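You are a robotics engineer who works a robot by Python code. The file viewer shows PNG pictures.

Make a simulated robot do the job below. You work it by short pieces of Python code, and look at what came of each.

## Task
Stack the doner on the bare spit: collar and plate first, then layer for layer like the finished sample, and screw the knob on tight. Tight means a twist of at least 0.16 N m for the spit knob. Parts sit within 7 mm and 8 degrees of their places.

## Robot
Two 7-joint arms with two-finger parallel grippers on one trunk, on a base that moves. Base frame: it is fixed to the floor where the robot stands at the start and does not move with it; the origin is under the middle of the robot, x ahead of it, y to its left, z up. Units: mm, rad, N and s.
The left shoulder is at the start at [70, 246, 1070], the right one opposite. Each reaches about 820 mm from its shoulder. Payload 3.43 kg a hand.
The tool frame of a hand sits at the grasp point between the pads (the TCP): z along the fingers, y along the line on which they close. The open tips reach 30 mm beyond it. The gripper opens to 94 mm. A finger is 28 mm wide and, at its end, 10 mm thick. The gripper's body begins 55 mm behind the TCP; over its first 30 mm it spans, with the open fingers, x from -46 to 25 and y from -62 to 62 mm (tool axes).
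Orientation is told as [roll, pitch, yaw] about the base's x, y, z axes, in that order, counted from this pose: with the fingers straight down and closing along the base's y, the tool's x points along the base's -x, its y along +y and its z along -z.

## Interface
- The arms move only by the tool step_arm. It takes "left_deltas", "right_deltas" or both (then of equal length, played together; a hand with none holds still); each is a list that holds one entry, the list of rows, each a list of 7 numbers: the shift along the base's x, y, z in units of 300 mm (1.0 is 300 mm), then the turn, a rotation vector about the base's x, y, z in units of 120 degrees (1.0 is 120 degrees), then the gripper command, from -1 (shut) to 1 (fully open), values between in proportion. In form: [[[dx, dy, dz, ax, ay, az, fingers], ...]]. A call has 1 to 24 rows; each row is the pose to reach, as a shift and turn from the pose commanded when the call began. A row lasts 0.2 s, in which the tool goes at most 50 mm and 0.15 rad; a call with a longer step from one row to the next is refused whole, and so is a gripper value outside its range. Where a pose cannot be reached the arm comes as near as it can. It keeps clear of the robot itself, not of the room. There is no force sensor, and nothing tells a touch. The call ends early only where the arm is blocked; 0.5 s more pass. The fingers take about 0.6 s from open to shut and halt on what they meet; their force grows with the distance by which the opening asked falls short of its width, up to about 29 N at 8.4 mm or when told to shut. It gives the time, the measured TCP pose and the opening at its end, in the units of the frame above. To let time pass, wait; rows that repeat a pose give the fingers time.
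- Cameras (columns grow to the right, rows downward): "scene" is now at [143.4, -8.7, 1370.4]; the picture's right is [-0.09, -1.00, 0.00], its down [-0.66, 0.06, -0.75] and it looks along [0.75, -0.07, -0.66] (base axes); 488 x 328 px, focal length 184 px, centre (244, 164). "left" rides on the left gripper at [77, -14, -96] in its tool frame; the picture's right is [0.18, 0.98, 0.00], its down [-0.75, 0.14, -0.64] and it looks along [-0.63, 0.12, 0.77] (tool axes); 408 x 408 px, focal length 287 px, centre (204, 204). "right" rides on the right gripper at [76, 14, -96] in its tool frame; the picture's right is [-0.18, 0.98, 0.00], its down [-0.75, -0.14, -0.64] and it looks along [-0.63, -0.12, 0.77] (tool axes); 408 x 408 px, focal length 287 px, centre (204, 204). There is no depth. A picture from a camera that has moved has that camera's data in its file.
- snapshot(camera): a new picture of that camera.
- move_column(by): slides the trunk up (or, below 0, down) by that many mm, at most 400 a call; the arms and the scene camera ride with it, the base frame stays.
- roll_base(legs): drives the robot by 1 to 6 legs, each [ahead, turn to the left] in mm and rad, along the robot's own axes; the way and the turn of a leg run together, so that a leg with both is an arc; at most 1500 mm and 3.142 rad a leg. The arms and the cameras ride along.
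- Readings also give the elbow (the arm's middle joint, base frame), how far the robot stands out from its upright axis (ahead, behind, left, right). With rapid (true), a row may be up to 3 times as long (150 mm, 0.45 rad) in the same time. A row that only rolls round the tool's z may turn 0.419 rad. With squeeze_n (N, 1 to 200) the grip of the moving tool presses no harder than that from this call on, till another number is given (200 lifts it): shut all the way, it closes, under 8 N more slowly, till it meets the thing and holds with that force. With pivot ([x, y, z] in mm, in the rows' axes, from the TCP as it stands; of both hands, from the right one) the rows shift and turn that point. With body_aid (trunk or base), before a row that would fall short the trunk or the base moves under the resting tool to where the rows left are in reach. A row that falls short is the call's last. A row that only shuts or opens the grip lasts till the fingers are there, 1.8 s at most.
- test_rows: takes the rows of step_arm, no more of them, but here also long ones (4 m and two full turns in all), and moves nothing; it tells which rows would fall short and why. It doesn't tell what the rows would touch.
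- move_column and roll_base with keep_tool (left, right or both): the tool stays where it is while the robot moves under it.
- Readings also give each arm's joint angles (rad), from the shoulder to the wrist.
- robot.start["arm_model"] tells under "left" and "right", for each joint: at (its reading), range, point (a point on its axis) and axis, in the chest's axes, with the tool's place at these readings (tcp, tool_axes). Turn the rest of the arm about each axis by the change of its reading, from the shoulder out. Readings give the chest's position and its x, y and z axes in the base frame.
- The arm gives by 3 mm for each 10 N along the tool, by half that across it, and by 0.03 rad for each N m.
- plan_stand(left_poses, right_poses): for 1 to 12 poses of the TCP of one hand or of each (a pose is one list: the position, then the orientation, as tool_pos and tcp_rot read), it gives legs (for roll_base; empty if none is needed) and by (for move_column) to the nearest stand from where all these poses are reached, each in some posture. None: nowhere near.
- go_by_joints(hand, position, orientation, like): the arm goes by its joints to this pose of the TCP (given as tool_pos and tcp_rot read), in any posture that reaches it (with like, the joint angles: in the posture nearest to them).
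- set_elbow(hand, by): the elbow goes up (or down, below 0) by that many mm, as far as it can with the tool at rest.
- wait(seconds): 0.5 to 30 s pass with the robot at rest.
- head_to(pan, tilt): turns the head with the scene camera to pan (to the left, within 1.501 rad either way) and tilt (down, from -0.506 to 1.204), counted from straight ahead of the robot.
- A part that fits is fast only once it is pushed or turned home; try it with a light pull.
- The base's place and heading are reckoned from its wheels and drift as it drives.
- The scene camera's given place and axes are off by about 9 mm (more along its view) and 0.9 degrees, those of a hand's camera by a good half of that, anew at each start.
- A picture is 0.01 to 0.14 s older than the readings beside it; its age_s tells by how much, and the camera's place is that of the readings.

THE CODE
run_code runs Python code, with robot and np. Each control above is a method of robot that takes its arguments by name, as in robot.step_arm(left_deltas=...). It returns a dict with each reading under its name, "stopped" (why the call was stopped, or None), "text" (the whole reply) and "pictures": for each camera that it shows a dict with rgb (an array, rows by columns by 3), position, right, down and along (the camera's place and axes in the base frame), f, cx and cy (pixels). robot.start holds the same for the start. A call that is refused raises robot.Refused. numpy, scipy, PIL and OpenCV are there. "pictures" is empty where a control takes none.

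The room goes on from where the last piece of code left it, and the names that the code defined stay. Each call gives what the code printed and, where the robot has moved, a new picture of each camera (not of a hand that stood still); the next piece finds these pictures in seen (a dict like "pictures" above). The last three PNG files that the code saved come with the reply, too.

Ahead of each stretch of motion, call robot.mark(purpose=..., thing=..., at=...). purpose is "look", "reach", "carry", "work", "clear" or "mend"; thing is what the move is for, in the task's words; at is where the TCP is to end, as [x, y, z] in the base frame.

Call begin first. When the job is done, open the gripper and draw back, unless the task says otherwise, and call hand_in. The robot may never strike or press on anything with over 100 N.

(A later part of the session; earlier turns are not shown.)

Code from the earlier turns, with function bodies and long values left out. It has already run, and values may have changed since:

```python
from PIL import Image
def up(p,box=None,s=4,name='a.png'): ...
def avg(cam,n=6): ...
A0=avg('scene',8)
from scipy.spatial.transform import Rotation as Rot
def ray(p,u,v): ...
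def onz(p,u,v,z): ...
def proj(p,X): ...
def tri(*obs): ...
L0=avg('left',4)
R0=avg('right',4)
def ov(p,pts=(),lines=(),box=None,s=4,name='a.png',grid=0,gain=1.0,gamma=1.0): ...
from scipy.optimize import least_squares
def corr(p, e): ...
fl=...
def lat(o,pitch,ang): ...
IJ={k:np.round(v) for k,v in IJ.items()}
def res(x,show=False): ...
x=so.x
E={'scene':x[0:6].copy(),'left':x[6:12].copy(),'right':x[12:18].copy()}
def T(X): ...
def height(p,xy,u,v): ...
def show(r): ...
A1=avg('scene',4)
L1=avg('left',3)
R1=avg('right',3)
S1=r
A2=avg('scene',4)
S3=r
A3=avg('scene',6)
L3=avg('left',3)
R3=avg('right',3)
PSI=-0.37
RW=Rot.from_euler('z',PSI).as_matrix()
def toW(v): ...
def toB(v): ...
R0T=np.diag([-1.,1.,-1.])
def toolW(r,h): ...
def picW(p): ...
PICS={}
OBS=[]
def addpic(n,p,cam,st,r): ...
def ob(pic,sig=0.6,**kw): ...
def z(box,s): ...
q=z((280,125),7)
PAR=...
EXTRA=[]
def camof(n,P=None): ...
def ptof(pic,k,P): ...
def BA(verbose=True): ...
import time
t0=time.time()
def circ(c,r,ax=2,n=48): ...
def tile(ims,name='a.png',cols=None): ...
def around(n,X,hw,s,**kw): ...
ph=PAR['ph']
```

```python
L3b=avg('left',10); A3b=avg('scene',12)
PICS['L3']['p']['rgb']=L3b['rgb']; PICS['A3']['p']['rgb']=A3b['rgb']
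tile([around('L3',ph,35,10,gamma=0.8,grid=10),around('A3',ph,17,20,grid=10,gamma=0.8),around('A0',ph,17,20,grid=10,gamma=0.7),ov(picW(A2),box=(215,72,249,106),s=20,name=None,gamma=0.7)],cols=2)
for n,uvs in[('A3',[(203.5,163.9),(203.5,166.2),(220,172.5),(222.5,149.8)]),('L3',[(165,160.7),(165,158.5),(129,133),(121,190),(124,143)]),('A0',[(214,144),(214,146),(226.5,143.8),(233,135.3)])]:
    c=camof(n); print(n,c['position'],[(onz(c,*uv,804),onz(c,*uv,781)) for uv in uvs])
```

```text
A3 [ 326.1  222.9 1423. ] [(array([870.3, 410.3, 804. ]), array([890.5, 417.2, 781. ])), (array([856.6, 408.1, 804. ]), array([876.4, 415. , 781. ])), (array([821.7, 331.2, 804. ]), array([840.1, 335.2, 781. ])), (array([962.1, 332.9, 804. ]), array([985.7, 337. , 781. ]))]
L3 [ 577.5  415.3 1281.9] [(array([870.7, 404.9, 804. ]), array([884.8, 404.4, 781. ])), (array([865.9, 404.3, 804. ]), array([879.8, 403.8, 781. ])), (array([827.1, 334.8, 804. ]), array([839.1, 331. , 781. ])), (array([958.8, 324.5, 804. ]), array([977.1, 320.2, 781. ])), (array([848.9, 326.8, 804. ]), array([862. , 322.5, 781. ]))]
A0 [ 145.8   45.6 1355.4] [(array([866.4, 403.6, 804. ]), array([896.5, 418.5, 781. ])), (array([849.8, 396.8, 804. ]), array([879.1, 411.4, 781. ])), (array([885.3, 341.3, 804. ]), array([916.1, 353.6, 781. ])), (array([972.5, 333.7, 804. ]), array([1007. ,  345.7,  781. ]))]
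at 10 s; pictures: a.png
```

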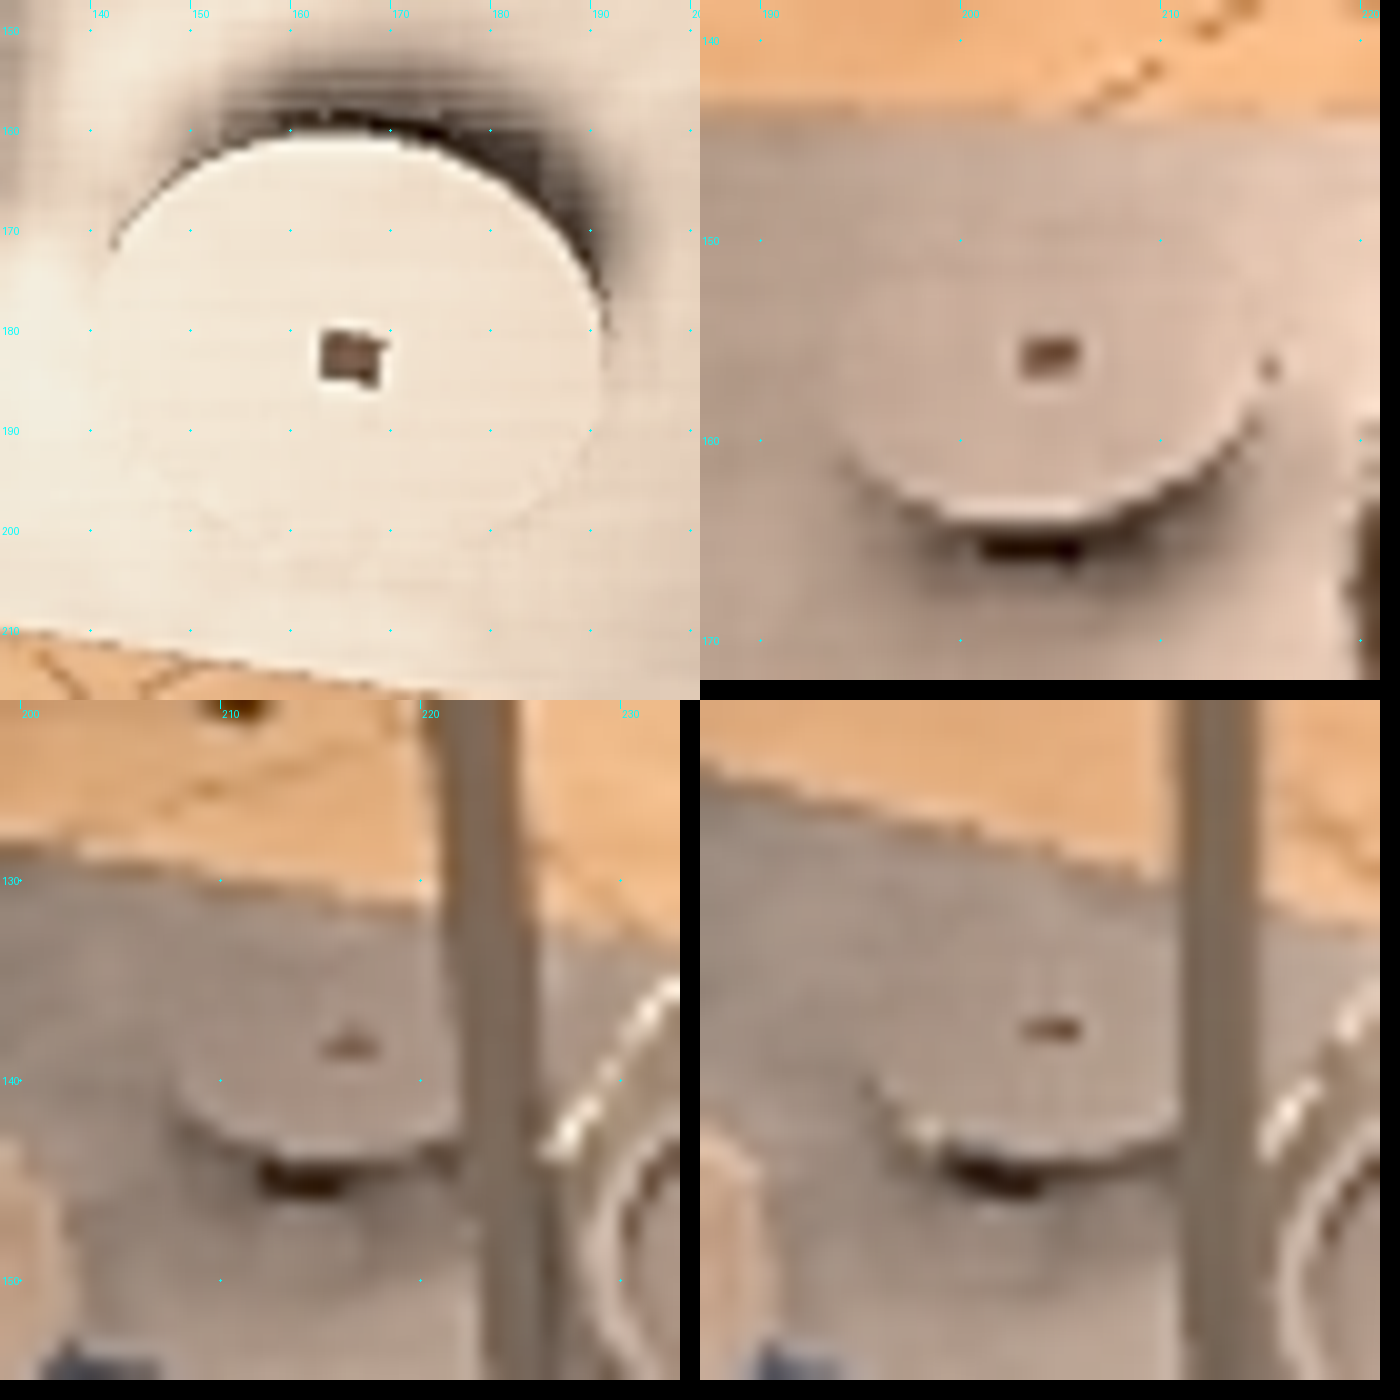

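```python
def boxl(t,R,lo,hi):
    c=np.array([[x,y,z] for x in(lo[0],hi[0]) for y in(lo[1],hi[1]) for z in(lo[2],hi[2])])@R.T+t
    return [c[[i,j]] for i in range(8) for j in range(i+1,8) if bin(i^j).count('1')==1]
def handl(n,h):
    t,R=PICS[n]['tool'][h]; s=1 if h=='right' else -1
    Ls=boxl(t,R,(-46,-62,-85),(25,62,-55))
    Ls+=[circ(np.array([0,0,-135]),45)@R.T+t, circ(np.array([0,0,-190]),50)@R.T+t]
    return Ls,[t+R@[77,14*s,-96]]
Lr,pr=handl('A3','right');Ll,pl=handl('A3','left')
ov(camof('A3'),pr,Lr,box=(310,20,488,240),s=5,name='a.png',gamma=0.6)
ov(camof('A3'),pl,Ll,box=(60,0,200,150),s=7,name='b.png',gamma=0.6)
Lr,pr=handl('A0','right');Ll,pl=handl('A0','left')
ov(camof('A0'),pr+pl,Lr+Ll,box=(0,20,488,260),s=3,name='c.png',gamma=0.6)
```

```text
at 10 s; pictures: a.png, b.png, c.png
```

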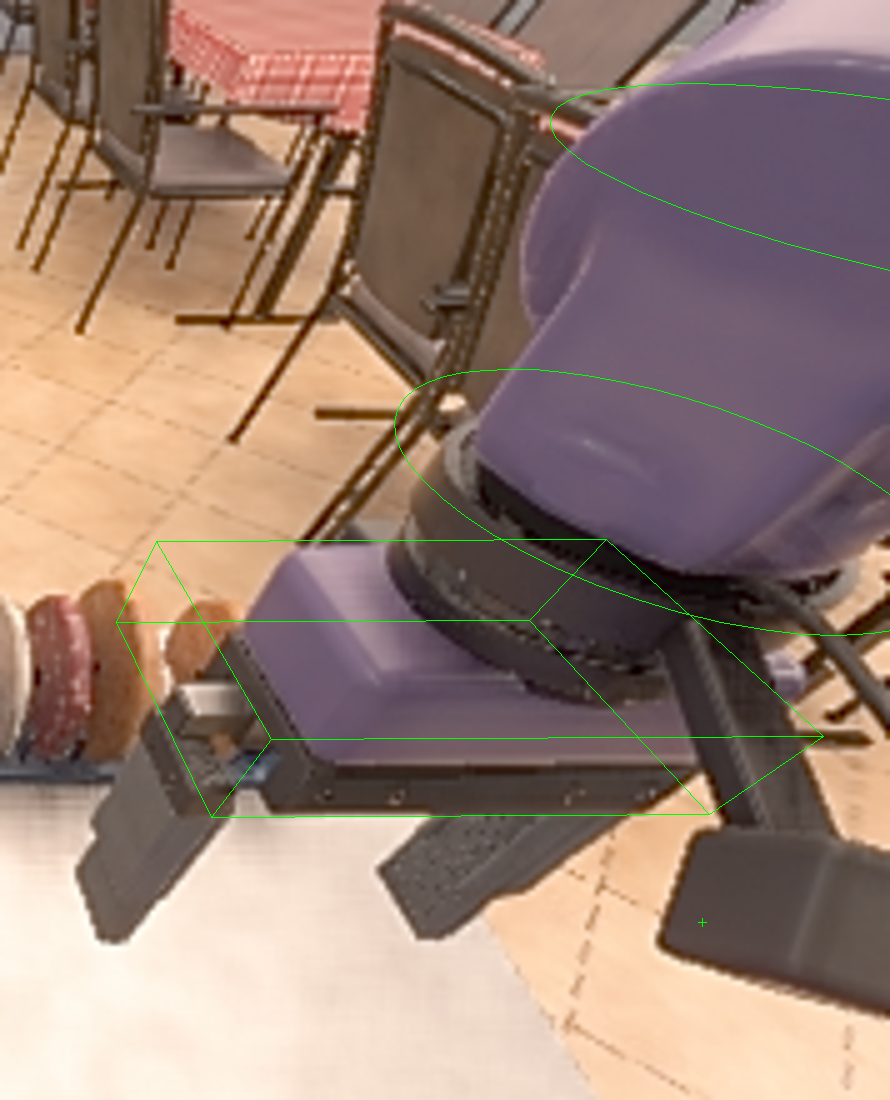

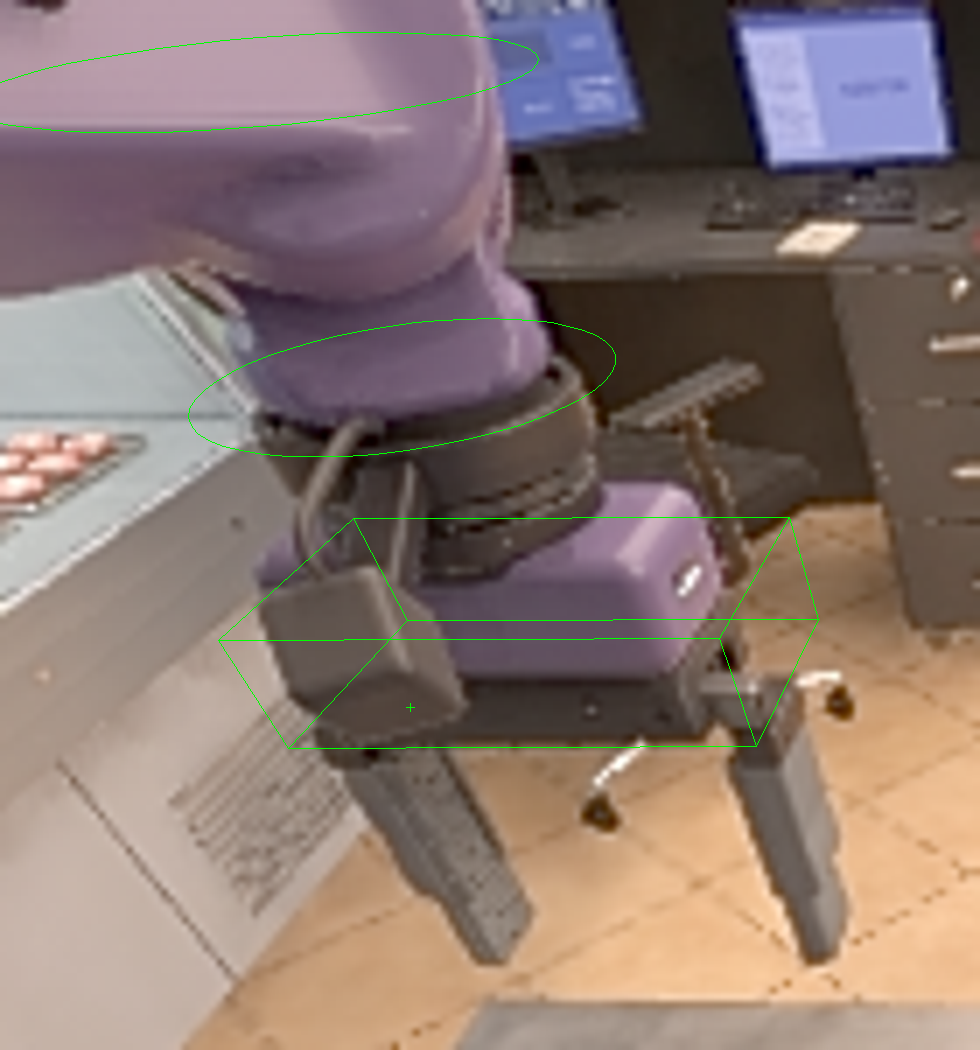

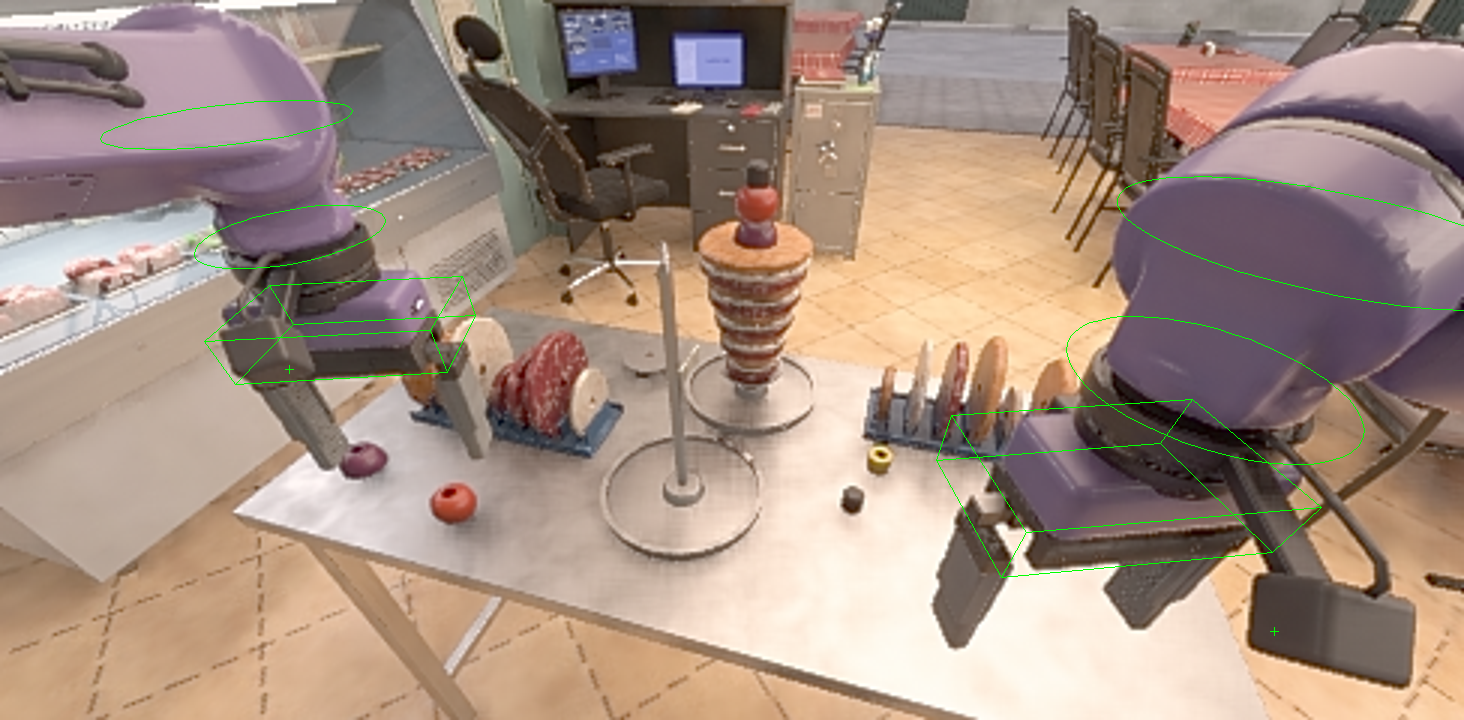

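```python
from scipy.spatial.transform import Slerp
rad=np.radians
def Rtop(az,th):
    a,t=rad(az),rad(th); z_=np.array([np.sin(t)*np.cos(a),np.sin(t)*np.sin(a),-np.cos(t)]); x_=np.array([np.cos(t)*np.cos(a),np.cos(t)*np.sin(a),np.sin(t)])
    return np.stack([x_,np.cross(z_,x_),z_],1)
def Rflat(h,az,ph=0):
    a,f=rad(az),rad(ph); z_=np.array([np.cos(f)*np.cos(a),np.cos(f)*np.sin(a),-np.sin(f)]); y_=np.array([np.sin(f)*np.cos(a),np.sin(f)*np.sin(a),np.cos(f)])*(1 if h=='right' else -1)
    return np.stack([np.cross(y_,z_),y_,z_],1)
def Rrack(th,yaw=0):
    t=rad(th); z_=np.array([np.sin(t),0,-np.cos(t)]); y_=np.array([0,1.,0])
    return Rot.from_euler('z',rad(yaw)).as_matrix()@np.stack([np.cross(y_,z_),y_,z_],1)
LAST=S3
CMD={h:[*toolW(S3,h),94.0] for h in('left','right')}
def G(mm): return float(np.clip(mm/47.-1,-1,1))
def rows_of(h,seq):
    p0,Rr,_=CMD[h]; out=[]
    for p,R,g in seq:
        out.append([*map(float,toB(p-p0)/300),*map(float,toB(Rot.from_matrix(R@Rr.T).as_rotvec())/rad(120)),G(g)])
    return out
def path(h,wps,sm=2.0,w=0.135,start=None):
    # wps: (p,R,opening,speed mm/row); None keeps the former value
    p,R,g=start or CMD[h]; P=[np.array(p,float)];Rs=[R];Gs=[g];Ts=[0.]
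    for wp in wps:
        wp=list(wp)+[None]*(4-len(wp))
        p=P[-1] if wp[0] is None else np.array(wp[0],float); R=Rs[-1] if wp[1] is None else wp[1]; g=Gs[-1] if wp[2] is None else wp[2]; v=wp[3] or 45
        T_=max(np.linalg.norm(p-P[-1])/v,Rot.from_matrix(R@Rs[-1].T).magnitude()/w,abs(g-Gs[-1])/30,0.05)
        P.append(p);Rs.append(R);Gs.append(g);Ts.append(Ts[-1]+T_)
    N=int(np.ceil(Ts[-1]+sm-1e-6)); Ts=np.array(Ts)*(N-sm)/Ts[-1] if N>sm else np.array(Ts)
    sl=Slerp(Ts,Rot.from_matrix(Rs)); P=np.array(P); out=[]
    for k in range(1,N+1):
        ts=np.clip(np.linspace(k-sm,k,21),0,Ts[-1])
        out.append((np.array([np.interp(ts,Ts,P[:,i]).mean() for i in range(3)]),sl(ts).mean().as_matrix(),float(np.interp(ts,Ts,Gs).mean())))
    out[-1]=(P[-1],Rs[-1],Gs[-1])
    return out
def state(r=None):
    r=r or LAST
    for h in('left','right'):
        p,R=toolW(r,h); print(' ',h,'tcp',p,'err',p-CMD[h][0],np.round(Rot.from_matrix(R@CMD[h][1].T).as_rotvec(),3).tolist(),'open',r[h+'_opening'],'q',r[h+'_joint angles'],'elbow',toW(r[h+'_elbow']))
    print('  t',r['time_s'],'chest z',r['chest position'][2])
def play(left=None,right=None,quiet=False,**kw):
    global LAST
    S={h:list(s) for h,s in(('left',left),('right',right)) if s}
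    n=max(len(s) for s in S.values())
    for s in S.values(): s+= [s[-1]]*(n-len(s))
    nc=int(np.ceil(n/24)); cuts=np.linspace(0,n,nc+1).round().astype(int)
    for a,b in zip(cuts[:-1],cuts[1:]):
        r=robot.step_arm(**{h+'_deltas':[rows_of(h,s[a:b])] for h,s in S.items()},**kw); LAST=r
        for h,s in S.items(): CMD[h]=list(s[b-1])
        if r['stopped']:
            print('STOPPED',r['stopped'],r['text']); state(r)
            for h in S: CMD[h][:2]=toolW(r,h)
            raise RuntimeError('stopped')
    if not quiet: state(r)
    return r
def test(h,seq):
    r=robot.test_rows(**{h+'_deltas':[rows_of(h,[(np.array(p,float),R,50) for p,R in seq])]}); print(h,r['text'])
    return r
SP=np.array([633,247.7,0.]); ZT=781
col=np.array([763.5,-8.8,ZT+20]); Rc=Rtop(50,58); Rs=Rtop(70,58)
test('right',[((690,-90,980),Rtop(50,30)),(col+[-30,-36,70],Rc),(col,Rc),(col+[-20,0,200],Rc),(SP+[0,-60,1190],Rs),(SP+[0,0,1170],Rs),(SP+[0,0,1000],Rs),(SP+[0,0,830],Rs),(SP+[-30,-90,880],Rs)])
Rp=Rflat('left',18,28); pl=np.array([921,414,800.])
test('left',[((720,400,1100),Rflat('left',18,60)),(pl+[-120,-40,90],Rp),(pl+[-62,-22,14],Rp),(pl+[-62,-22,200],Rp),((760,400,1190),Rflat('left',-30,10)),(SP+[-20,62,1170],Rflat('left',-72)),(SP+[-20,62,1000],Rflat('left',-72)),(SP+[-20,62,870],Rflat('left',-72,15))])
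```

```text
right every row is in reach
left left hand would fall short: row 2, 3, 4, 5, 6, 7, 8 (row 2: the arm would meet the robot's body; short by 159.0 mm and 0.436 rad; another posture of the arm reaches the last pose; with body_aid the robot looks for a place from which the rows are in reach)
at 10 s; pictures: scene
```

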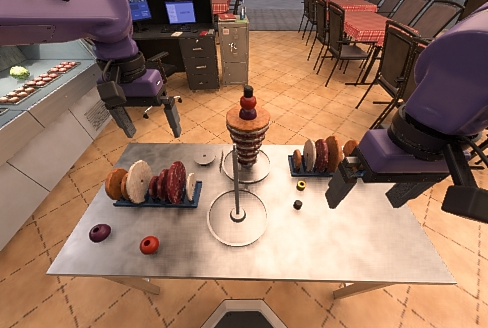

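```python
AM=robot.start['arm_model']
def chestW(r):
    return toW(r['chest position']), RW.T@np.array(r['chest axes']).T
print(S3['chest axes'])
def fk(h,q,ch=None,full=False):
    m=AM[h]; R=np.eye(3); t=np.zeros(3); pts=[];axs=[]
    for i in range(7):
        a=np.array(m['axis'][i]);a=a/np.linalg.norm(a);p=np.array(m['point'][i])
        pts.append(R@p+t);axs.append(R@a)
        th=q[i]-m['at'][i]; K=np.array([[0,-a[2],a[1]],[a[2],0,-a[0]],[-a[1],a[0],0]]); Ri=np.eye(3)+np.sin(th)*K+(1-np.cos(th))*K@K
        t=t+R@(p-Ri@p); R=R@Ri
    cp,cR=ch or CH
    p=cR@(R@np.array(m['tcp'])+t)+cp; Rt=cR@R@np.array(m['tool_axes']).T
    if full: return p,Rt,np.array(pts)@cR.T+cp,np.array(axs)@cR.T
    return p,Rt
CH=chestW(S3); print(CH)
for h in('left','right'):
    p,R=fk(h,S3[h+'_joint angles']); print(p-toolW(S3,h)[0],np.round(Rot.from_matrix(R@toolW(S3,h)[1].T).as_rotvec(),4).tolist())
def ik(h,p,R,q0,it=60,ch=None,lim=True):
    q=np.array(q0,float); lo,hi=np.array(AM[h]['range']).T
    for k in range(it):
        pp,Rr,pts,axs=fk(h,q,ch,True)
        e=np.r_[(p-pp)/300,Rot.from_matrix(R@Rr.T).as_rotvec()]
        if np.abs(e).max()<1e-4: return q,True
        J=np.r_[np.cross(axs,pp-pts).T/300,axs.T]
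        dq=J.T@np.linalg.solve(J@J.T+1e-3*np.eye(6),e); q+=dq*min(1,0.4/np.abs(dq).max())
        if lim: q=np.clip(q,lo,hi)
    return q,False
def sols(h,p,R,n=60,ch=None):
    lo,hi=np.array(AM[h]['range']).T; rng=np.random.default_rng(0); out=[]
    for k in range(n):
        q,ok=ik(h,np.array(p,float),R,rng.uniform(lo,hi),ch=ch)
        if ok: out.append((q,fk(h,q,ch,True)[2][3]))
    return out
def psols(nm,h,p,R,n=60,ch=None):
    S=sols(h,p,R,n,ch); print(nm,len(S))
    for br in(-1,1):
        s=sorted([a for a in S if a[0][5]*br>0],key=lambda a:-a[1][2])
        for q,e in [s[i] for i in sorted(set(np.linspace(0,len(s)-1,4).astype(int)))] if s else []: print('   ',np.round(q,2).tolist(),e.round())
psols('plate pick','left',pl+[-62,-22,14],Rp)
psols('spit top -72','left',SP+[-20,62,1170],Rflat('left',-72))
psols('spit low -50','left',SP+[-40,48,870],Rflat('left',-50))
psols('rack','left',(700,560,890),Rrack(25))
```

```text
[[0.9398, -0.3418, -0.0001], [0.3418, 0.9398, 0.0], [0.0001, 0.0, 1.0]]
(array([ 182.8,  219.4, 1150.1]), array([[ 1., -0.,  0.],
       [ 0.,  1.,  0.],
       [-0.,  0.,  1.]]))
[ 0.1 -1.5  0.9] [-0.0003, -0.0012, 0.0011]
[ 0.4 -1.8  0.4] [0.0013, 0.0, 0.001]
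plate pick 23
    [1.81, -0.39, -0.05, 1.32, -2.04, -0.75, -1.69] [ 518.  364. 1185.]
    [1.81, -0.4, -0.06, 1.32, -2.04, -0.74, -1.68] [ 517.  361. 1184.]
    [1.52, 0.29, 0.87, 1.32, -2.42, -1.23, -2.23] [ 528.  535. 1116.]
    [1.18, 0.44, 1.41, 1.32, -2.68, -1.32, -2.54] [ 497.  570. 1040.]
    [1.81, -0.34, 0.0, 1.32, 0.67, 0.79, 1.02] [ 521.  375. 1186.]
    [1.53, 0.29, 0.85, 1.32, 0.05, 1.23, 0.24] [ 529.  534. 1119.]
    [0.82, 0.41, 1.95, 1.32, -0.56, 1.3, -0.45] [455. 561. 969.]
    [0.47, 0.13, 2.57, 1.32, -0.85, 1.13, -0.81] [399. 491. 903.]
spit top -72 34
    [2.92, -0.01, -0.06, 2.31, 2.32, -1.75, -0.43] [ 339.  468. 1427.]
    [2.85, 0.81, 0.22, 2.31, 1.52, -0.85, -0.72] [ 329.  674. 1338.]
    [1.82, 1.34, 1.38, 2.31, 0.17, -0.36, 0.09] [ 334.  744. 1168.]
    [0.7, 1.18, 2.57, 2.31, -0.75, -0.52, 0.94] [ 342.  730. 1069.]
    [2.88, -0.4, -0.18, 2.31, -1.94, 2.24, 1.48] [ 348.  361. 1402.]
    [2.88, -0.4, -0.18, 2.31, -1.94, 2.24, 1.48] [ 348.  361. 1402.]
    [2.18, 1.3, 1.0, 2.31, -2.86, 0.38, 2.78] [ 333.  742. 1194.]
    [1.46, 1.34, 1.75, 2.31, 2.86, 0.36, -3.0] [ 336.  744. 1145.]
spit low -50 31
    [1.83, 0.09, 0.13, 2.12, 2.86, -1.98, -1.24] [ 534.  495. 1195.]
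    [1.57, 0.76, 0.57, 2.12, 2.15, -1.23, -1.82] [ 463.  661. 1124.]
    [0.2, 1.02, 2.09, 2.12, 1.25, -0.36, -1.97] [291. 701. 983.]
    [2.79, 2.57, -0.4, 2.12, -1.05, -0.35, -0.0] [185. 614. 907.]
    [1.84, -0.4, -0.08, 2.12, -1.52, 2.47, 0.61] [ 515.  362. 1193.]
    [1.45, 0.87, 0.71, 2.12, -1.7, 1.09, 0.66] [ 440.  680. 1104.]
    [-0.12, 0.86, 2.45, 2.12, -2.86, 0.18, 1.73] [242. 675. 946.]
    [2.94, 2.35, -0.6, 2.12, 2.86, 0.18, 2.25] [225. 661. 934.]
rack 31
    [2.44, 0.11, -0.19, 1.98, 1.45, -0.16, -1.57] [ 455.  508. 1350.]
    [2.25, -0.4, -0.51, 1.98, 1.96, -0.71, -1.39] [ 477.  372. 1301.]
    [2.12, 1.18, 0.69, 1.98, -1.63, -0.98, 1.15] [ 363.  730. 1197.]
    [0.48, 1.13, 2.57, 1.98, -1.74, -1.56, 1.07] [ 327.  724. 1039.]
    [2.46, 0.27, -0.11, 1.98, 2.67, 0.04, -3.0] [ 443.  552. 1348.]
    [2.25, -0.4, -0.51, 1.98, -1.55, 0.71, 1.38] [ 477.  372. 1301.]
    [1.63, 1.29, 1.25, 1.98, 0.84, 1.17, -2.65] [ 349.  740. 1147.]
    [0.52, 1.16, 2.51, 1.98, 0.51, 1.53, -2.96] [ 329.  727. 1048.]
at 10 s; pictures: none, as the robot has not moved
```

```python
def follow(h,seq,q0,ch=None,every=0):
    q=np.array(q0,float); out=[]
    for k,(p,R,*_) in enumerate(seq):
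        q,ok=ik(h,p,R,q,ch=ch); out.append(q.copy())
        if not ok or (every and (k%every==0 or k==len(seq)-1)): print('  ',k,'ok' if ok else 'FAIL',np.round(p),np.round(q,2).tolist(),fk(h,q,ch,True)[2][3].round())
    return np.array(out)
seq=path('right',[((690,-90,980),Rtop(50,30)),(col+[-30,-36,70],Rc),(col,Rc),(col+[-20,0,200],Rc),(SP+[0,-60,1190],Rs),(SP+[0,0,1170],Rs),(SP+[0,0,1000],Rs),(SP+[0,0,830],Rs),(SP+[-30,-90,880],Rs)])
Q=follow('right',seq,S3['right_joint angles'],every=4)
psols('r rack near','right',(860,-10,870),Rrack(30))
psols('r rack far','right',(850,-310,880),Rrack(45))
psols('r spit top','right',SP+[0,-60,1170],Rflat('right',90))
psols('r spit low','right',SP+[0,-60,880],Rflat('right',85))
psols('r knob','right',SP+[0,0,1150],Rrack(0))
```

```text
0 ok [ 489.   27. 1179.] [2.7, 1.08, 1.18, 2.26, 1.61, 2.16, -2.71] [ 342. -266. 1291.]
   4 ok [ 532.    2. 1136.] [2.59, 1.22, 1.08, 2.23, 1.55, 2.02, -2.31] [ 341. -287. 1248.]
   8 ok [ 579.  -25. 1090.] [2.47, 1.35, 1.01, 2.18, 1.51, 1.82, -1.88] [ 331. -301. 1210.]
   12 ok [ 625.  -52. 1044.] [2.36, 1.43, 0.95, 2.1, 1.5, 1.57, -1.43] [ 322. -307. 1185.]
   16 ok [672. -79. 998.] [2.25, 1.44, 0.9, 2.01, 1.51, 1.28, -0.93] [ 323. -308. 1174.]
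   20 ok [719. -60. 908.] [1.9, 1.37, 0.87, 1.9, 1.98, 0.52, -0.91] [ 345. -303. 1158.]
   24 ok [760.  -9. 838.] [1.37, 1.14, 1.22, 1.67, 2.7, 0.26, -1.55] [ 404. -274. 1110.]
   28 ok [ 737.    3. 1006.] [2.31, 1.23, 0.61, 1.98, 2.3, 0.38, -0.91] [ 364. -290. 1209.]
   32 ok [ 673.  117. 1122.] [2.58, 1.05, 0.69, 2.16, 2.31, 0.48, -0.66] [ 368. -264. 1275.]
   36 ok [ 633.  240. 1157.] [2.54, 0.71, 0.9, 2.13, 2.46, 0.34, -0.48] [ 410. -192. 1334.]
   40 ok [633. 248. 987.] [2.23, 0.54, 0.71, 2.16, 2.42, -0.15, -0.45] [ 479. -153. 1290.]
   44 ok [627. 228. 845.] [1.82, 0.51, 0.65, 2.0, 2.25, -0.37, -0.48] [ 520. -146. 1191.]
   47 ok [603. 158. 880.] [1.95, 0.86, 0.58, 2.2, 1.94, -0.19, -0.44] [ 459. -230. 1202.]
r rack near 26
    [2.09, 0.07, 0.09, 1.38, -0.44, -0.24, 0.5] [ 524.  -37. 1267.]
    [2.05, -0.27, -0.29, 1.38, 1.16, -0.36, -0.65] [ 519.   49. 1255.]
    [1.93, 0.48, 0.62, 1.38, -1.38, -0.63, 1.14] [ 517. -138. 1221.]
    [0.92, 0.62, 2.23, 1.38, -1.99, -1.47, 1.03] [ 471. -170. 1014.]
    [2.09, 0.02, 0.03, 1.38, 2.86, 0.22, -2.98] [ 524.  -24. 1268.]
    [2.01, -0.38, -0.43, 1.38, -1.96, 0.47, 2.17] [ 515.   76. 1242.]
    [1.42, 0.73, 1.46, 1.38, 0.8, 1.13, -2.6] [ 493. -192. 1111.]
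    [0.88, 0.59, 2.3, 1.38, 0.25, 1.5, -3.0] [ 468. -164. 1005.]
r rack far 36
    [2.02, 0.58, -0.17, 1.15, 1.36, -0.4, -1.62] [ 489. -184. 1228.]
    [1.68, 0.07, -0.96, 1.15, 2.39, -1.02, -1.35] [ 546.  -62. 1165.]
    [0.98, 1.15, 2.01, 1.15, -1.54, -0.69, 0.15] [ 388. -276. 1082.]
    [0.67, 0.28, -2.57, 1.15, -2.42, -1.44, -0.25] [ 449. -117.  950.]
    [1.99, 0.46, -0.33, 1.15, -1.79, 0.53, 1.23] [ 506. -158. 1227.]
    [1.98, 0.92, 0.33, 1.15, 2.86, 0.22, 2.37] [ 442. -245. 1198.]
    [1.43, -0.05, -1.34, 1.15, -1.07, 1.24, 1.36] [ 545.  -35. 1104.]
    [0.67, 0.28, -2.57, 1.15, -0.11, 1.44, 2.07] [ 449. -117.  950.]
r spit top 31
    [2.75, -0.01, 0.04, 2.05, 2.2, -1.85, -0.28] [ 395.  -18. 1407.]
    [2.5, 0.77, 0.55, 2.05, 1.22, -0.98, -0.4] [ 412. -213. 1311.]
    [1.42, 1.08, 1.8, 2.05, -0.02, -0.69, 0.39] [ 425. -263. 1132.]
    [0.76, 0.79, 2.57, 2.05, -0.68, -0.96, 1.0] [ 428. -217. 1012.]
    [2.73, -0.4, -0.15, 2.05, -2.15, 2.38, 1.44] [ 390.   87. 1384.]
    [2.73, -0.4, -0.15, 2.05, -2.15, 2.38, 1.44] [ 390.   87. 1384.]
    [2.73, -0.4, -0.15, 2.05, -2.15, 2.38, 1.44] [ 390.   87. 1384.]
    [2.11, 1.02, 1.03, 2.05, -2.86, 0.74, 2.63] [ 419. -255. 1226.]
r spit low 32
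    [1.87, -0.13, -0.05, 1.74, 2.45, -1.99, -0.77] [ 540.   16. 1207.]
    [1.8, 0.36, 0.33, 1.74, 1.76, -1.41, -1.03] [ 533. -113. 1186.]
    [1.1, 0.9, 1.36, 1.74, 0.52, -0.79, -0.67] [ 440. -230. 1052.]
    [0.18, 0.6, 2.57, 1.74, -0.68, -1.05, 0.26] [ 329. -173.  910.]
    [1.83, -0.4, -0.26, 1.74, -1.97, 2.35, 0.93] [ 524.   86. 1190.]
    [1.79, 0.4, 0.36, 1.74, -2.21, 1.37, 1.34] [ 531. -123. 1181.]
    [1.25, 0.87, 1.17, 1.74, -2.86, 0.83, 1.93] [ 456. -224. 1073.]
    [0.77, 0.9, 1.76, 1.74, 2.86, 0.76, 2.35] [ 408. -231. 1009.]
r knob 24
    [2.8, -0.18, 0.61, 1.48, 0.38, -1.52, 1.12] [ 374.   45. 1408.]
    [2.93, -0.4, 0.4, 1.48, 0.74, -1.55, 0.89] [ 337.  100. 1400.]
    [2.3, 0.2, 1.25, 1.48, -0.27, -1.84, 1.75] [ 480.  -51. 1336.]
    [1.63, 0.15, 2.05, 1.48, -0.25, -2.86, 2.67] [ 547.  -36. 1182.]
    [2.81, -0.19, 0.6, 1.48, 2.66, 1.52, -2.93] [ 371.   49. 1408.]
    [2.46, 0.13, 1.06, 1.48, 1.97, 1.71, -2.61] [ 453.  -34. 1366.]
    [1.95, 0.24, 1.67, 1.48, 1.13, 2.24, -2.62] [ 526.  -60. 1259.]
    [1.65, 0.16, 2.03, 1.48, 0.38, 2.8, -3.0] [ 546.  -38. 1186.]
at 10 s; pictures: none, as the robot has not moved
```

```python
Rc=Rtop(60,58); pre=col+[-22,-38,85]
psols('pre','right',pre,Rc,n=80)
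psols('top','right',SP+[0,0,1170],Rtop(105,58))
psols('low','right',SP+[0,0,830],Rtop(105,58))
```

```text
pre 44
    [2.16, 0.34, -0.21, 1.67, 1.75, -1.18, 0.85] [ 502. -124. 1275.]
    [2.15, 0.89, 0.23, 1.67, 0.84, -0.68, 1.04] [ 435. -243. 1228.]
    [1.72, 1.22, 0.92, 1.67, -0.09, -0.59, 1.65] [ 386. -287. 1151.]
    [0.39, -0.1, -2.57, 1.67, -1.54, -2.32, 2.7] [392. -10. 892.]
    [2.14, 0.27, -0.27, 1.67, -1.99, 1.27, -2.97] [ 509. -105. 1275.]
    [1.82, 1.19, 0.79, 1.67, 2.86, 0.59, -1.87] [ 391. -284. 1161.]
    [1.31, 1.28, 1.43, 1.67, 2.41, 0.65, -1.58] [ 370. -292. 1117.]
    [0.42, -0.14, -2.52, 1.67, -0.19, 2.37, -2.21] [398.   1. 896.]
top 33
    [2.82, -0.17, 0.18, 1.74, 1.65, -1.63, 1.58] [ 376.   31. 1410.]
    [2.84, -0.4, 0.02, 1.74, 1.98, -1.89, 1.63] [ 363.   91. 1396.]
    [-1.13, 2.45, -1.76, 1.74, -0.09, -1.12, 2.39] [ 482. -182. 1248.]
    [1.26, 0.51, 2.29, 1.74, -0.67, -1.61, 3.0] [ 517. -143. 1090.]
    [2.84, -0.34, 0.06, 1.74, -2.4, 1.82, -2.67] [ 366.   75. 1401.]
    [2.64, 0.29, 0.56, 1.74, -2.86, 1.2, -2.09] [ 417.  -91. 1385.]
    [1.88, 0.7, 1.54, 1.74, 2.28, 1.17, -1.27] [ 491. -185. 1221.]
    [1.31, 0.55, 2.24, 1.74, 1.58, 1.56, -1.1] [ 516. -150. 1101.]
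low 25
    [1.96, -0.24, 0.09, 1.56, 1.7, -1.25, 0.79] [ 527.   53. 1230.]
    [1.96, -0.4, -0.05, 1.56, 1.93, -1.42, 0.83] [ 514.   92. 1225.]
    [1.87, 0.1, 0.4, 1.56, 1.13, -0.9, 0.85] [ 542.  -38. 1211.]
    [0.39, 0.26, 2.57, 1.56, -1.25, -1.68, 2.41] [389. -82. 897.]
    [1.94, -0.09, 0.22, 1.56, -2.25, 1.09, -2.94] [ 536.   14. 1226.]
    [1.56, 0.49, 0.94, 1.56, 2.86, 0.7, -2.09] [ 527. -135. 1130.]
    [1.09, 0.62, 1.56, 1.56, 1.99, 0.91, -1.65] [ 485. -165. 1034.]
    [0.45, 0.34, 2.46, 1.56, 1.01, 1.57, -1.69] [ 401. -101.  908.]
at 10 s; pictures: none, as the robot has not moved
```

```python
def jsim(h,q0,q1,n=8):
    for s in np.linspace(0,1,n+1):
        q=np.array(q0)*(1-s)+np.array(q1)*s; p,R,pts,_=fk(h,q,None,True); print('  ',p.round(),'z',np.round(R[:,2],2).tolist(),'cam',(p+R@[77,0,-96]).round(),'wrist',pts[5].round(),'elb',pts[3].round())
def gj(h,p,R,like):
    global LAST
    e=Rot.from_matrix(RW@R@R0T.T).as_euler('xyz')
    r=robot.go_by_joints(hand=h,position=[float(v) for v in toB(p)],orientation=[float(v) for v in e],like=[float(v) for v in like]); LAST=r
    print('stopped',r['stopped'])
    CMD[h][0]=np.array(p,float);CMD[h][1]=R; state(r); return r
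qpre,ok=ik('right',pre,Rc,[1.6,1.24,1.1,1.67,-0.25,-0.6,1.75]); print(ok,qpre.round(2).tolist())
jsim('right',S3['right_joint angles'],qpre)
sv=CMD['right']; 
seq=path('right',[(col,Rc),(col+[-20,-10,200],Rtop(75,58)),(SP+[0,-70,1190],Rtop(100,58)),(SP+[0,0,1170],Rtop(105,58)),(SP+[0,0,830],Rtop(105,58)),(SP+[20,-90,880],Rtop(105,58))],start=(pre,Rc,60))
Q=follow('right',seq,qpre,every=2)
```

```text
True [1.58, 1.25, 1.1, 1.67, -0.22, -0.61, 1.75]
   [ 486.   27. 1183.] z [-0.0, 0.0, -1.0] cam [ 409.   25. 1279.] wrist [ 486.   27. 1373.] elb [ 341. -265. 1293.]
   [ 597.   22. 1172.] z [0.33, 0.08, -0.94] cam [ 500.   50. 1242.] wrist [ 534.    7. 1351.] elb [ 358. -268. 1275.]
   [ 694.    7. 1169.] z [0.61, 0.11, -0.78] cam [ 596.   59. 1223.] wrist [ 577.  -14. 1318.] elb [ 371. -272. 1256.]
   [ 769.  -12. 1167.] z [0.81, 0.14, -0.57] cam [ 675.   50. 1217.] wrist [ 616.  -38. 1277.] elb [ 381. -275. 1236.]
   [ 818.  -26. 1156.] z [0.91, 0.2, -0.37] cam [ 722.   29. 1210.] wrist [ 646.  -64. 1227.] elb [ 387. -278. 1215.]
   [ 841.  -31. 1127.] z [0.92, 0.32, -0.23] cam [ 740.    3. 1188.] wrist [ 667.  -92. 1171.] elb [ 390. -281. 1195.]
   [ 837.  -29. 1070.] z [0.84, 0.49, -0.21] cam [ 741.  -25. 1147.] wrist [ 677. -122. 1110.] elb [ 389. -284. 1174.]
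   [805. -29. 987.] z [0.68, 0.66, -0.32] cam [ 734.  -54. 1085.] wrist [ 675. -154. 1048.] elb [ 386. -287. 1155.]
   [741. -47. 886.] z [0.42, 0.73, -0.53] cam [ 721.  -82. 1002.] wrist [ 661. -186.  987.] elb [ 379. -290. 1137.]
   0 ok [744. -42. 876.] [1.54, 1.23, 1.11, 1.65, -0.19, -0.59, 1.71] [ 386. -286. 1133.]
   2 ok [759. -15. 823.] [1.36, 1.07, 1.19, 1.51, -0.07, -0.55, 1.54] [ 419. -263. 1106.]
   4 ok [755. -13. 882.] [1.56, 1.12, 1.11, 1.58, -0.15, -0.68, 1.72] [ 412. -272. 1135.]
   6 ok [746. -16. 970.] [1.79, 1.19, 1.08, 1.64, -0.19, -0.92, 1.95] [ 396. -281. 1165.]
   8 ok [ 722.   20. 1038.] [1.94, 1.19, 1.1, 1.73, -0.21, -1.05, 2.13] [ 393. -281. 1185.]
   10 ok [ 688.   79. 1095.] [2.04, 1.12, 1.14, 1.83, -0.18, -1.1, 2.26] [ 404. -271. 1207.]
   12 ok [ 655.  138. 1152.] [2.11, 1.0, 1.22, 1.85, -0.1, -1.15, 2.36] [ 423. -250. 1235.]
   14 ok [ 634.  207. 1180.] [2.12, 0.81, 1.28, 1.8, -0.03, -1.14, 2.38] [ 455. -210. 1258.]
   16 ok [ 633.  248. 1124.] [2.0, 0.69, 1.27, 1.78, -0.09, -1.02, 2.25] [ 484. -184. 1243.]
   18 ok [ 633.  248. 1036.] [1.84, 0.69, 1.21, 1.81, -0.19, -0.89, 2.09] [ 496. -184. 1205.]
   20 ok [633. 248. 947.] [1.66, 0.66, 1.18, 1.76, -0.25, -0.8, 1.91] [ 507. -176. 1160.]
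   22 ok [633. 246. 861.] [1.46, 0.61, 1.18, 1.63, -0.28, -0.76, 1.74] [ 512. -162. 1110.]
   24 ok [645. 196. 859.] [1.45, 0.72, 1.19, 1.62, -0.24, -0.87, 1.71] [ 494. -190. 1111.]
   26 ok [653. 158. 880.] [1.5, 0.82, 1.19, 1.64, -0.21, -0.98, 1.73] [ 479. -212. 1123.]
at 10 s; pictures: none, as the robot has not moved
```

```python
def mark(purpose,thing,p): robot.mark(purpose=purpose,thing=thing,at=[round(float(v),1) for v in toB(p)])
pre=col+[-55,-50,125]
qpre,ok=ik('right',pre,Rc,qpre); print(ok,qpre.round(2).tolist())
mark('reach','collar',pre)
r=gj('right',pre,Rc,qpre)
def shot(n,cam,k=3):
    p=avg(cam,k); addpic(n,p,cam,1,LAST); return camof(n)
shot('R4','right');shot('A4','scene',4)
ov(camof('R4'),[PAR[k] for k in('colt','knobc','rbl','foot')],box=(0,0,408,290),s=3.5,name='a.png',grid=20)
ov(camof('A4'),[PAR[k] for k in('colt','knobc','rbl','foot')],box=(200,70,440,250),s=6,name='b.png',grid=10)
```

```text
True [1.75, 1.42, 1.03, 1.84, -0.38, -0.66, 1.94]
stopped None
  left tcp [ 654.9  430.  1181.7] err [ 0.1 -0.3  0. ] [0.0, 0.0, 0.0] open 94.0 q [2.833, 0.414, 0.51, 1.658, 0.007, -1.698, 1.025] elbow [ 350.9  575.1 1397.3]
  right tcp [708.8 -59.2 926. ] err [ 0.3 -0.4  0. ] [-0.002, -0.001, -0.003] open 93.9 q [1.902, 1.407, 0.86, 1.841, -0.337, -0.644, 1.904] elbow [ 332.7 -304.9 1152.9]
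  t 14.8 chest z 1149.0
at 15 s; pictures: scene, right, a.png, b.png
```

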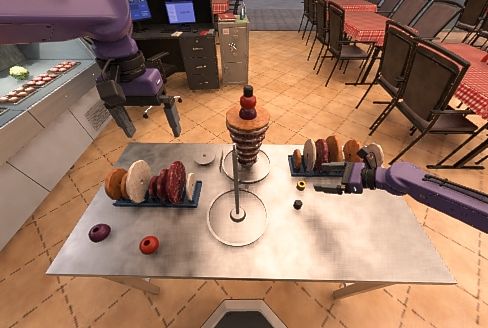

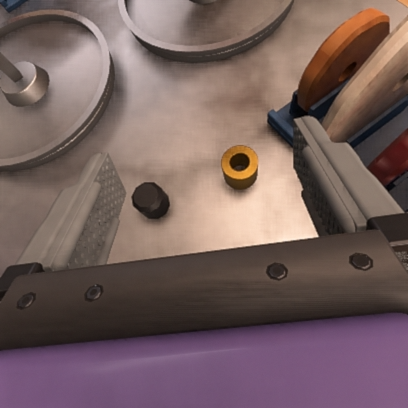

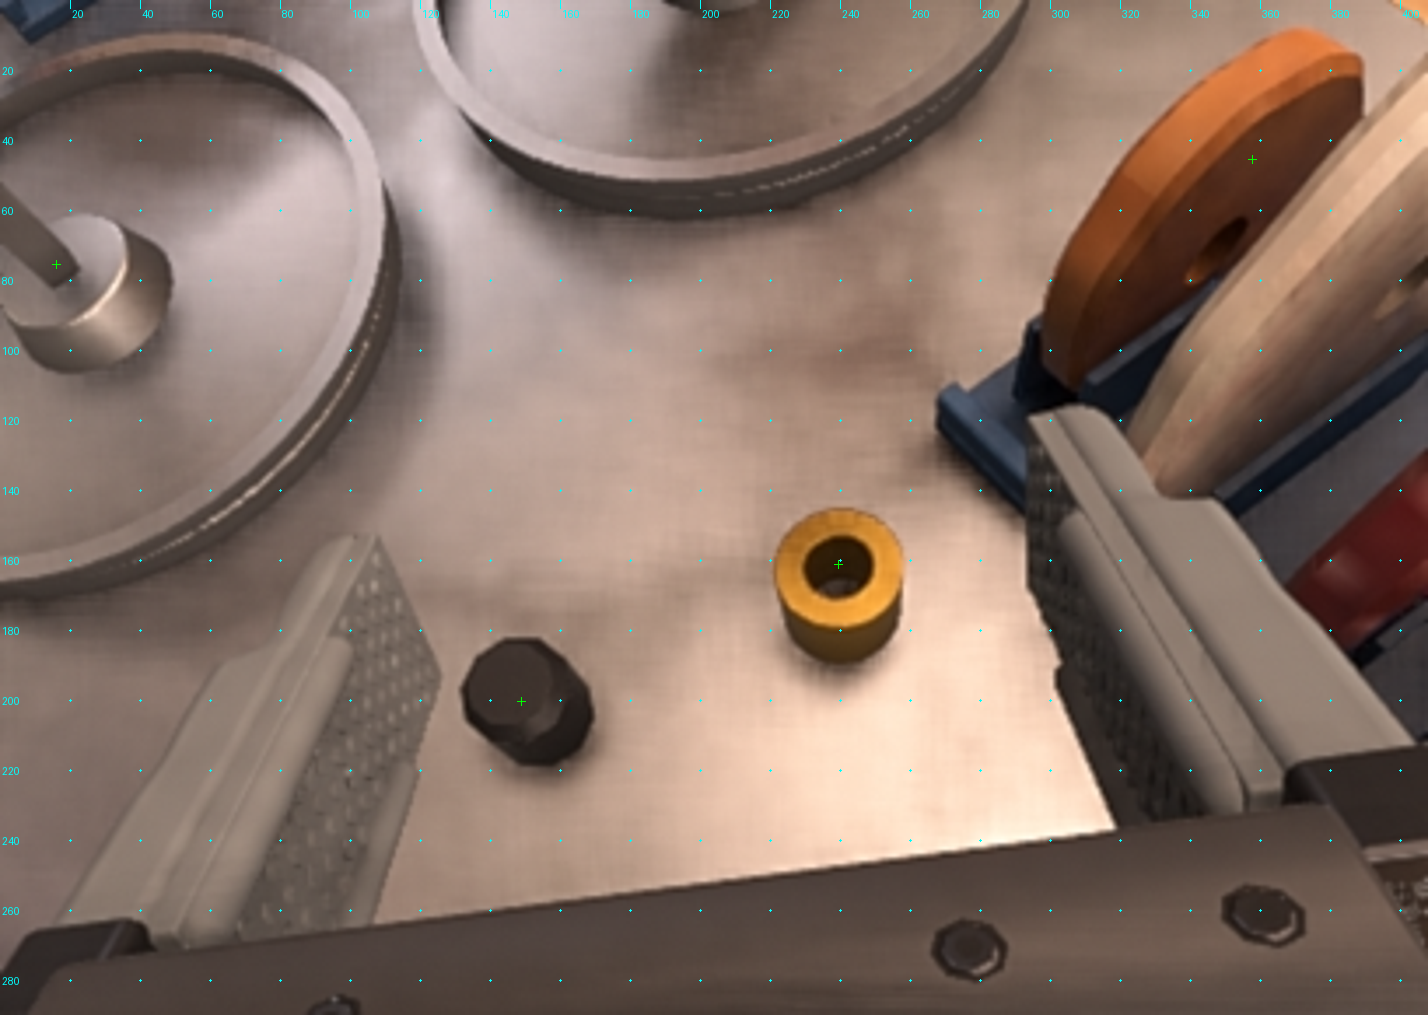

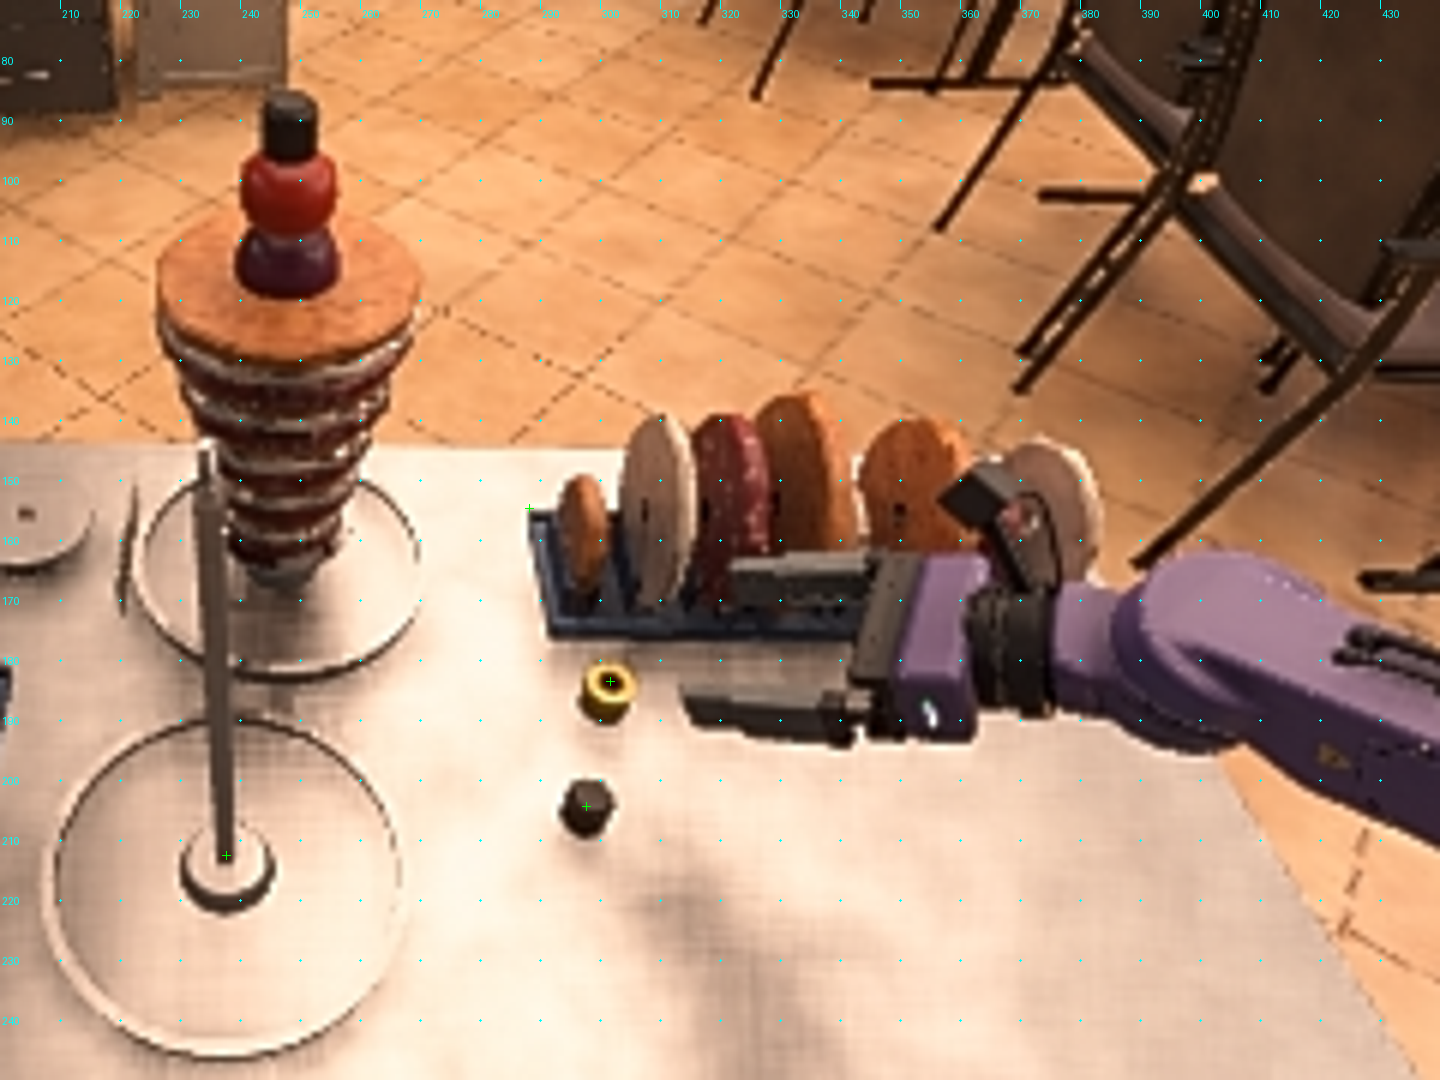

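```python
from scipy.ndimage import map_coordinates, gaussian_filter
def samp(img,uv):
    uv=np.asarray(uv); c=[uv[...,1]-.5,uv[...,0]-.5]
    return np.stack([map_coordinates(img[...,k].astype(float),c,order=1,mode='nearest') for k in range(3)],-1)
def edges(c,curve,rng=2.0,thr=6,mask=None,pol=None):
    # strongest colour step along the normal of a projected curve; gives (index, uv)
    uv=proj(c,curve); tg=np.gradient(uv,axis=0); tg/=np.linalg.norm(tg,axis=1)[:,None]; nr=np.c_[tg[:,1],-tg[:,0]]
    s=np.arange(-rng,rng+.01,.125); out=[]; H,W_=c['rgb'].shape[:2]
    for i in range(len(uv)):
        if not(2<uv[i,0]<W_-2 and 2<uv[i,1]<H-2) or (mask and not mask(*uv[i])): continue
        pts=uv[i]+s[:,None]*nr[i]
        f=lambda o:np.mean([samp(c['rgb'],pts+o*nr[i]+k*tg[i]) for k in(-.6,0,.6)],0)
        d=f(.6)-f(-.6); g=np.linalg.norm(d,axis=1)/1.7 if pol is None else d@np.array(pol)
        j=g.argmax()
        if g[j]<thr or j in(0,len(s)-1): continue
        w=np.clip(g-.6*g[j],0,None); w[np.abs(s-s[j])>1]=0
        out.append((i,uv[i]+(w@s/w.sum())*nr[i]))
    return out
def onplane(c,uv,X0,nrm):
    uv=np.atleast_2d(uv); d=c['along']+np.outer((uv[:,0]-c['cx'])/c['f'],c['right'])+np.outer((uv[:,1]-c['cy'])/c['f'],c['down'])
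    return c['position']+d*(((X0-c['position'])@nrm)/(d@nrm))[:,None]
def fitcirc(P2):
    A=np.c_[2*P2,np.ones(len(P2))]; s=np.linalg.lstsq(A,(P2**2).sum(1),rcond=None)[0]; x0=np.r_[s[:2],np.sqrt(s[2]+s[:2]@s[:2])]
    so=least_squares(lambda x:np.linalg.norm(P2-x[:2],axis=1)-x[2],x0,loss='soft_l1',f_scale=.4); return so.x,np.median(np.abs(so.fun))
def hcirc(c,X,r,nrm=(0,0,1.),its=2,**kw):
    X=np.array(X,float); nrm=np.array(nrm,float); ax=int(np.abs(nrm).argmax()); ij=[k for k in range(3) if k!=ax]
    for it in range(its):
        e=edges(c,circ(X,r,ax,60)[:-1],**kw); P=onplane(c,np.array([u for i,u in e]),X,nrm)
        x_,res_=fitcirc(P[:,ij]); X[ij]=x_[:2]; r=x_[2]
    return X,r,res_,len(e)
c=camof('R4'); X,r_,e_,n_=hcirc(c,onz(c,239.7,162.2,808),8); print(X,r_,e_,n_,proj(c,X)); uvc=proj(c,X)
print(hcirc(c,X,15.5))
ob('R4',colt=uvc,knobc=(150.9,200.3),foot=(17.3,77.3),rfl=(268,122.5))
ob('R3',rfl=(222.9,201.4)); ob('A3',rfl=(291.4,176.8))
for k,uv in[('colt',(301.8,183.8)),('knobc',(297.7,204.6))]: ob('A4',**{k:uv})
ob('A4',0.8,f_r_p_m=(313.2,183.8),f_r_p_p=(321.7,163.7))
EXTRA.append(lambda P,C:(P['rfl'][2]-P['tfl'][2])/1.0)
so=BA()
```

```text
[763.2  -9.5 808. ] 9.024232172688983 0.08469805767541416 60 [239.7 162.1]
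(array([763.3,  -9.2, 808. ]), np.float64(16.984664317768672), np.float64(0.14068003797870787), 59)
scene [0.491, 6.1359, 17.3369, 0.0034, 0.01, 0.0083] +- [1.417, 1.758, 1.58, 0.003, 0.002, 0.002]
left [2.1714, -0.0008, 0.1667, 0.01, 0.006, 0.0038] +- [0.836, 1.26, 2.236, 0.003, 0.003, 0.003]
right [1.1762, 0.822, -5.52, -0.0003, 0.0016, 0.003] +- [0.836, 1.215, 2.2, 0.003, 0.002, 0.003]
st0 [-3.4355, 5.7506, -0.0097] +- [1.47, 2.188, 0.003]
fing [13.4, 1.3, 31.3] +- [0.4, 0.7, 1.3]
grid [321.1, 668.8, 339.4, -0.7] +- [3.2, 2.6, 0.5, 0.0]
rbl [935.9, 18.7, 796.3] +- [9.7, 1.9, 8.8]
ph [921.1, 413.0, 802.9] +- [4.7, 2.1, 5.3]
tip [632.8, 247.5, 1141.8] +- [1.5, 1.2, 2.1]
colt [763.0, -9.0, 806.9] +- [1.3, 1.1, 2.4]
tbl [1029.2, 824.8, 780.1] +- [5.8, 5.2, 3.0]
knobc [676.0, 20.3, 792.0] +- [1.1, 1.0, 2.1]
foot [632.6, 247.7, 805.3] +- [1.3, 1.3, 2.2]
tfr [428.1, -410.7, 780.1] +- [2.4, 3.1, 3.0]
tfl [438.6, 827.4, 780.1] +- [2.6, 4.4, 3.0]
lbr [780.8, 403.2, 795.0] +- [3.0, 1.7, 4.5]
wh [720.4, 601.1, 873.3] +- [3.2, 3.7, 6.3]
tomh [519.8, 530.6, 820.6] +- [3.6, 4.1, 6.5]
onh [561.8, 721.9, 811.4] +- [5.2, 9.3, 9.7]
rfl [820.7, 18.4, 780.1] +- [1.9, 1.3, 2.9]
  big L0 f_l_p_p [ 0.7 -3.2]
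  big L0 g_-1_0 [ 0.7 -1.5]
  big A4 f_r_p_m [2.3 4.6]
  big A4 f_r_p_p [1.4 5.8]
at 15 s; pictures: none, as the robot has not moved
```

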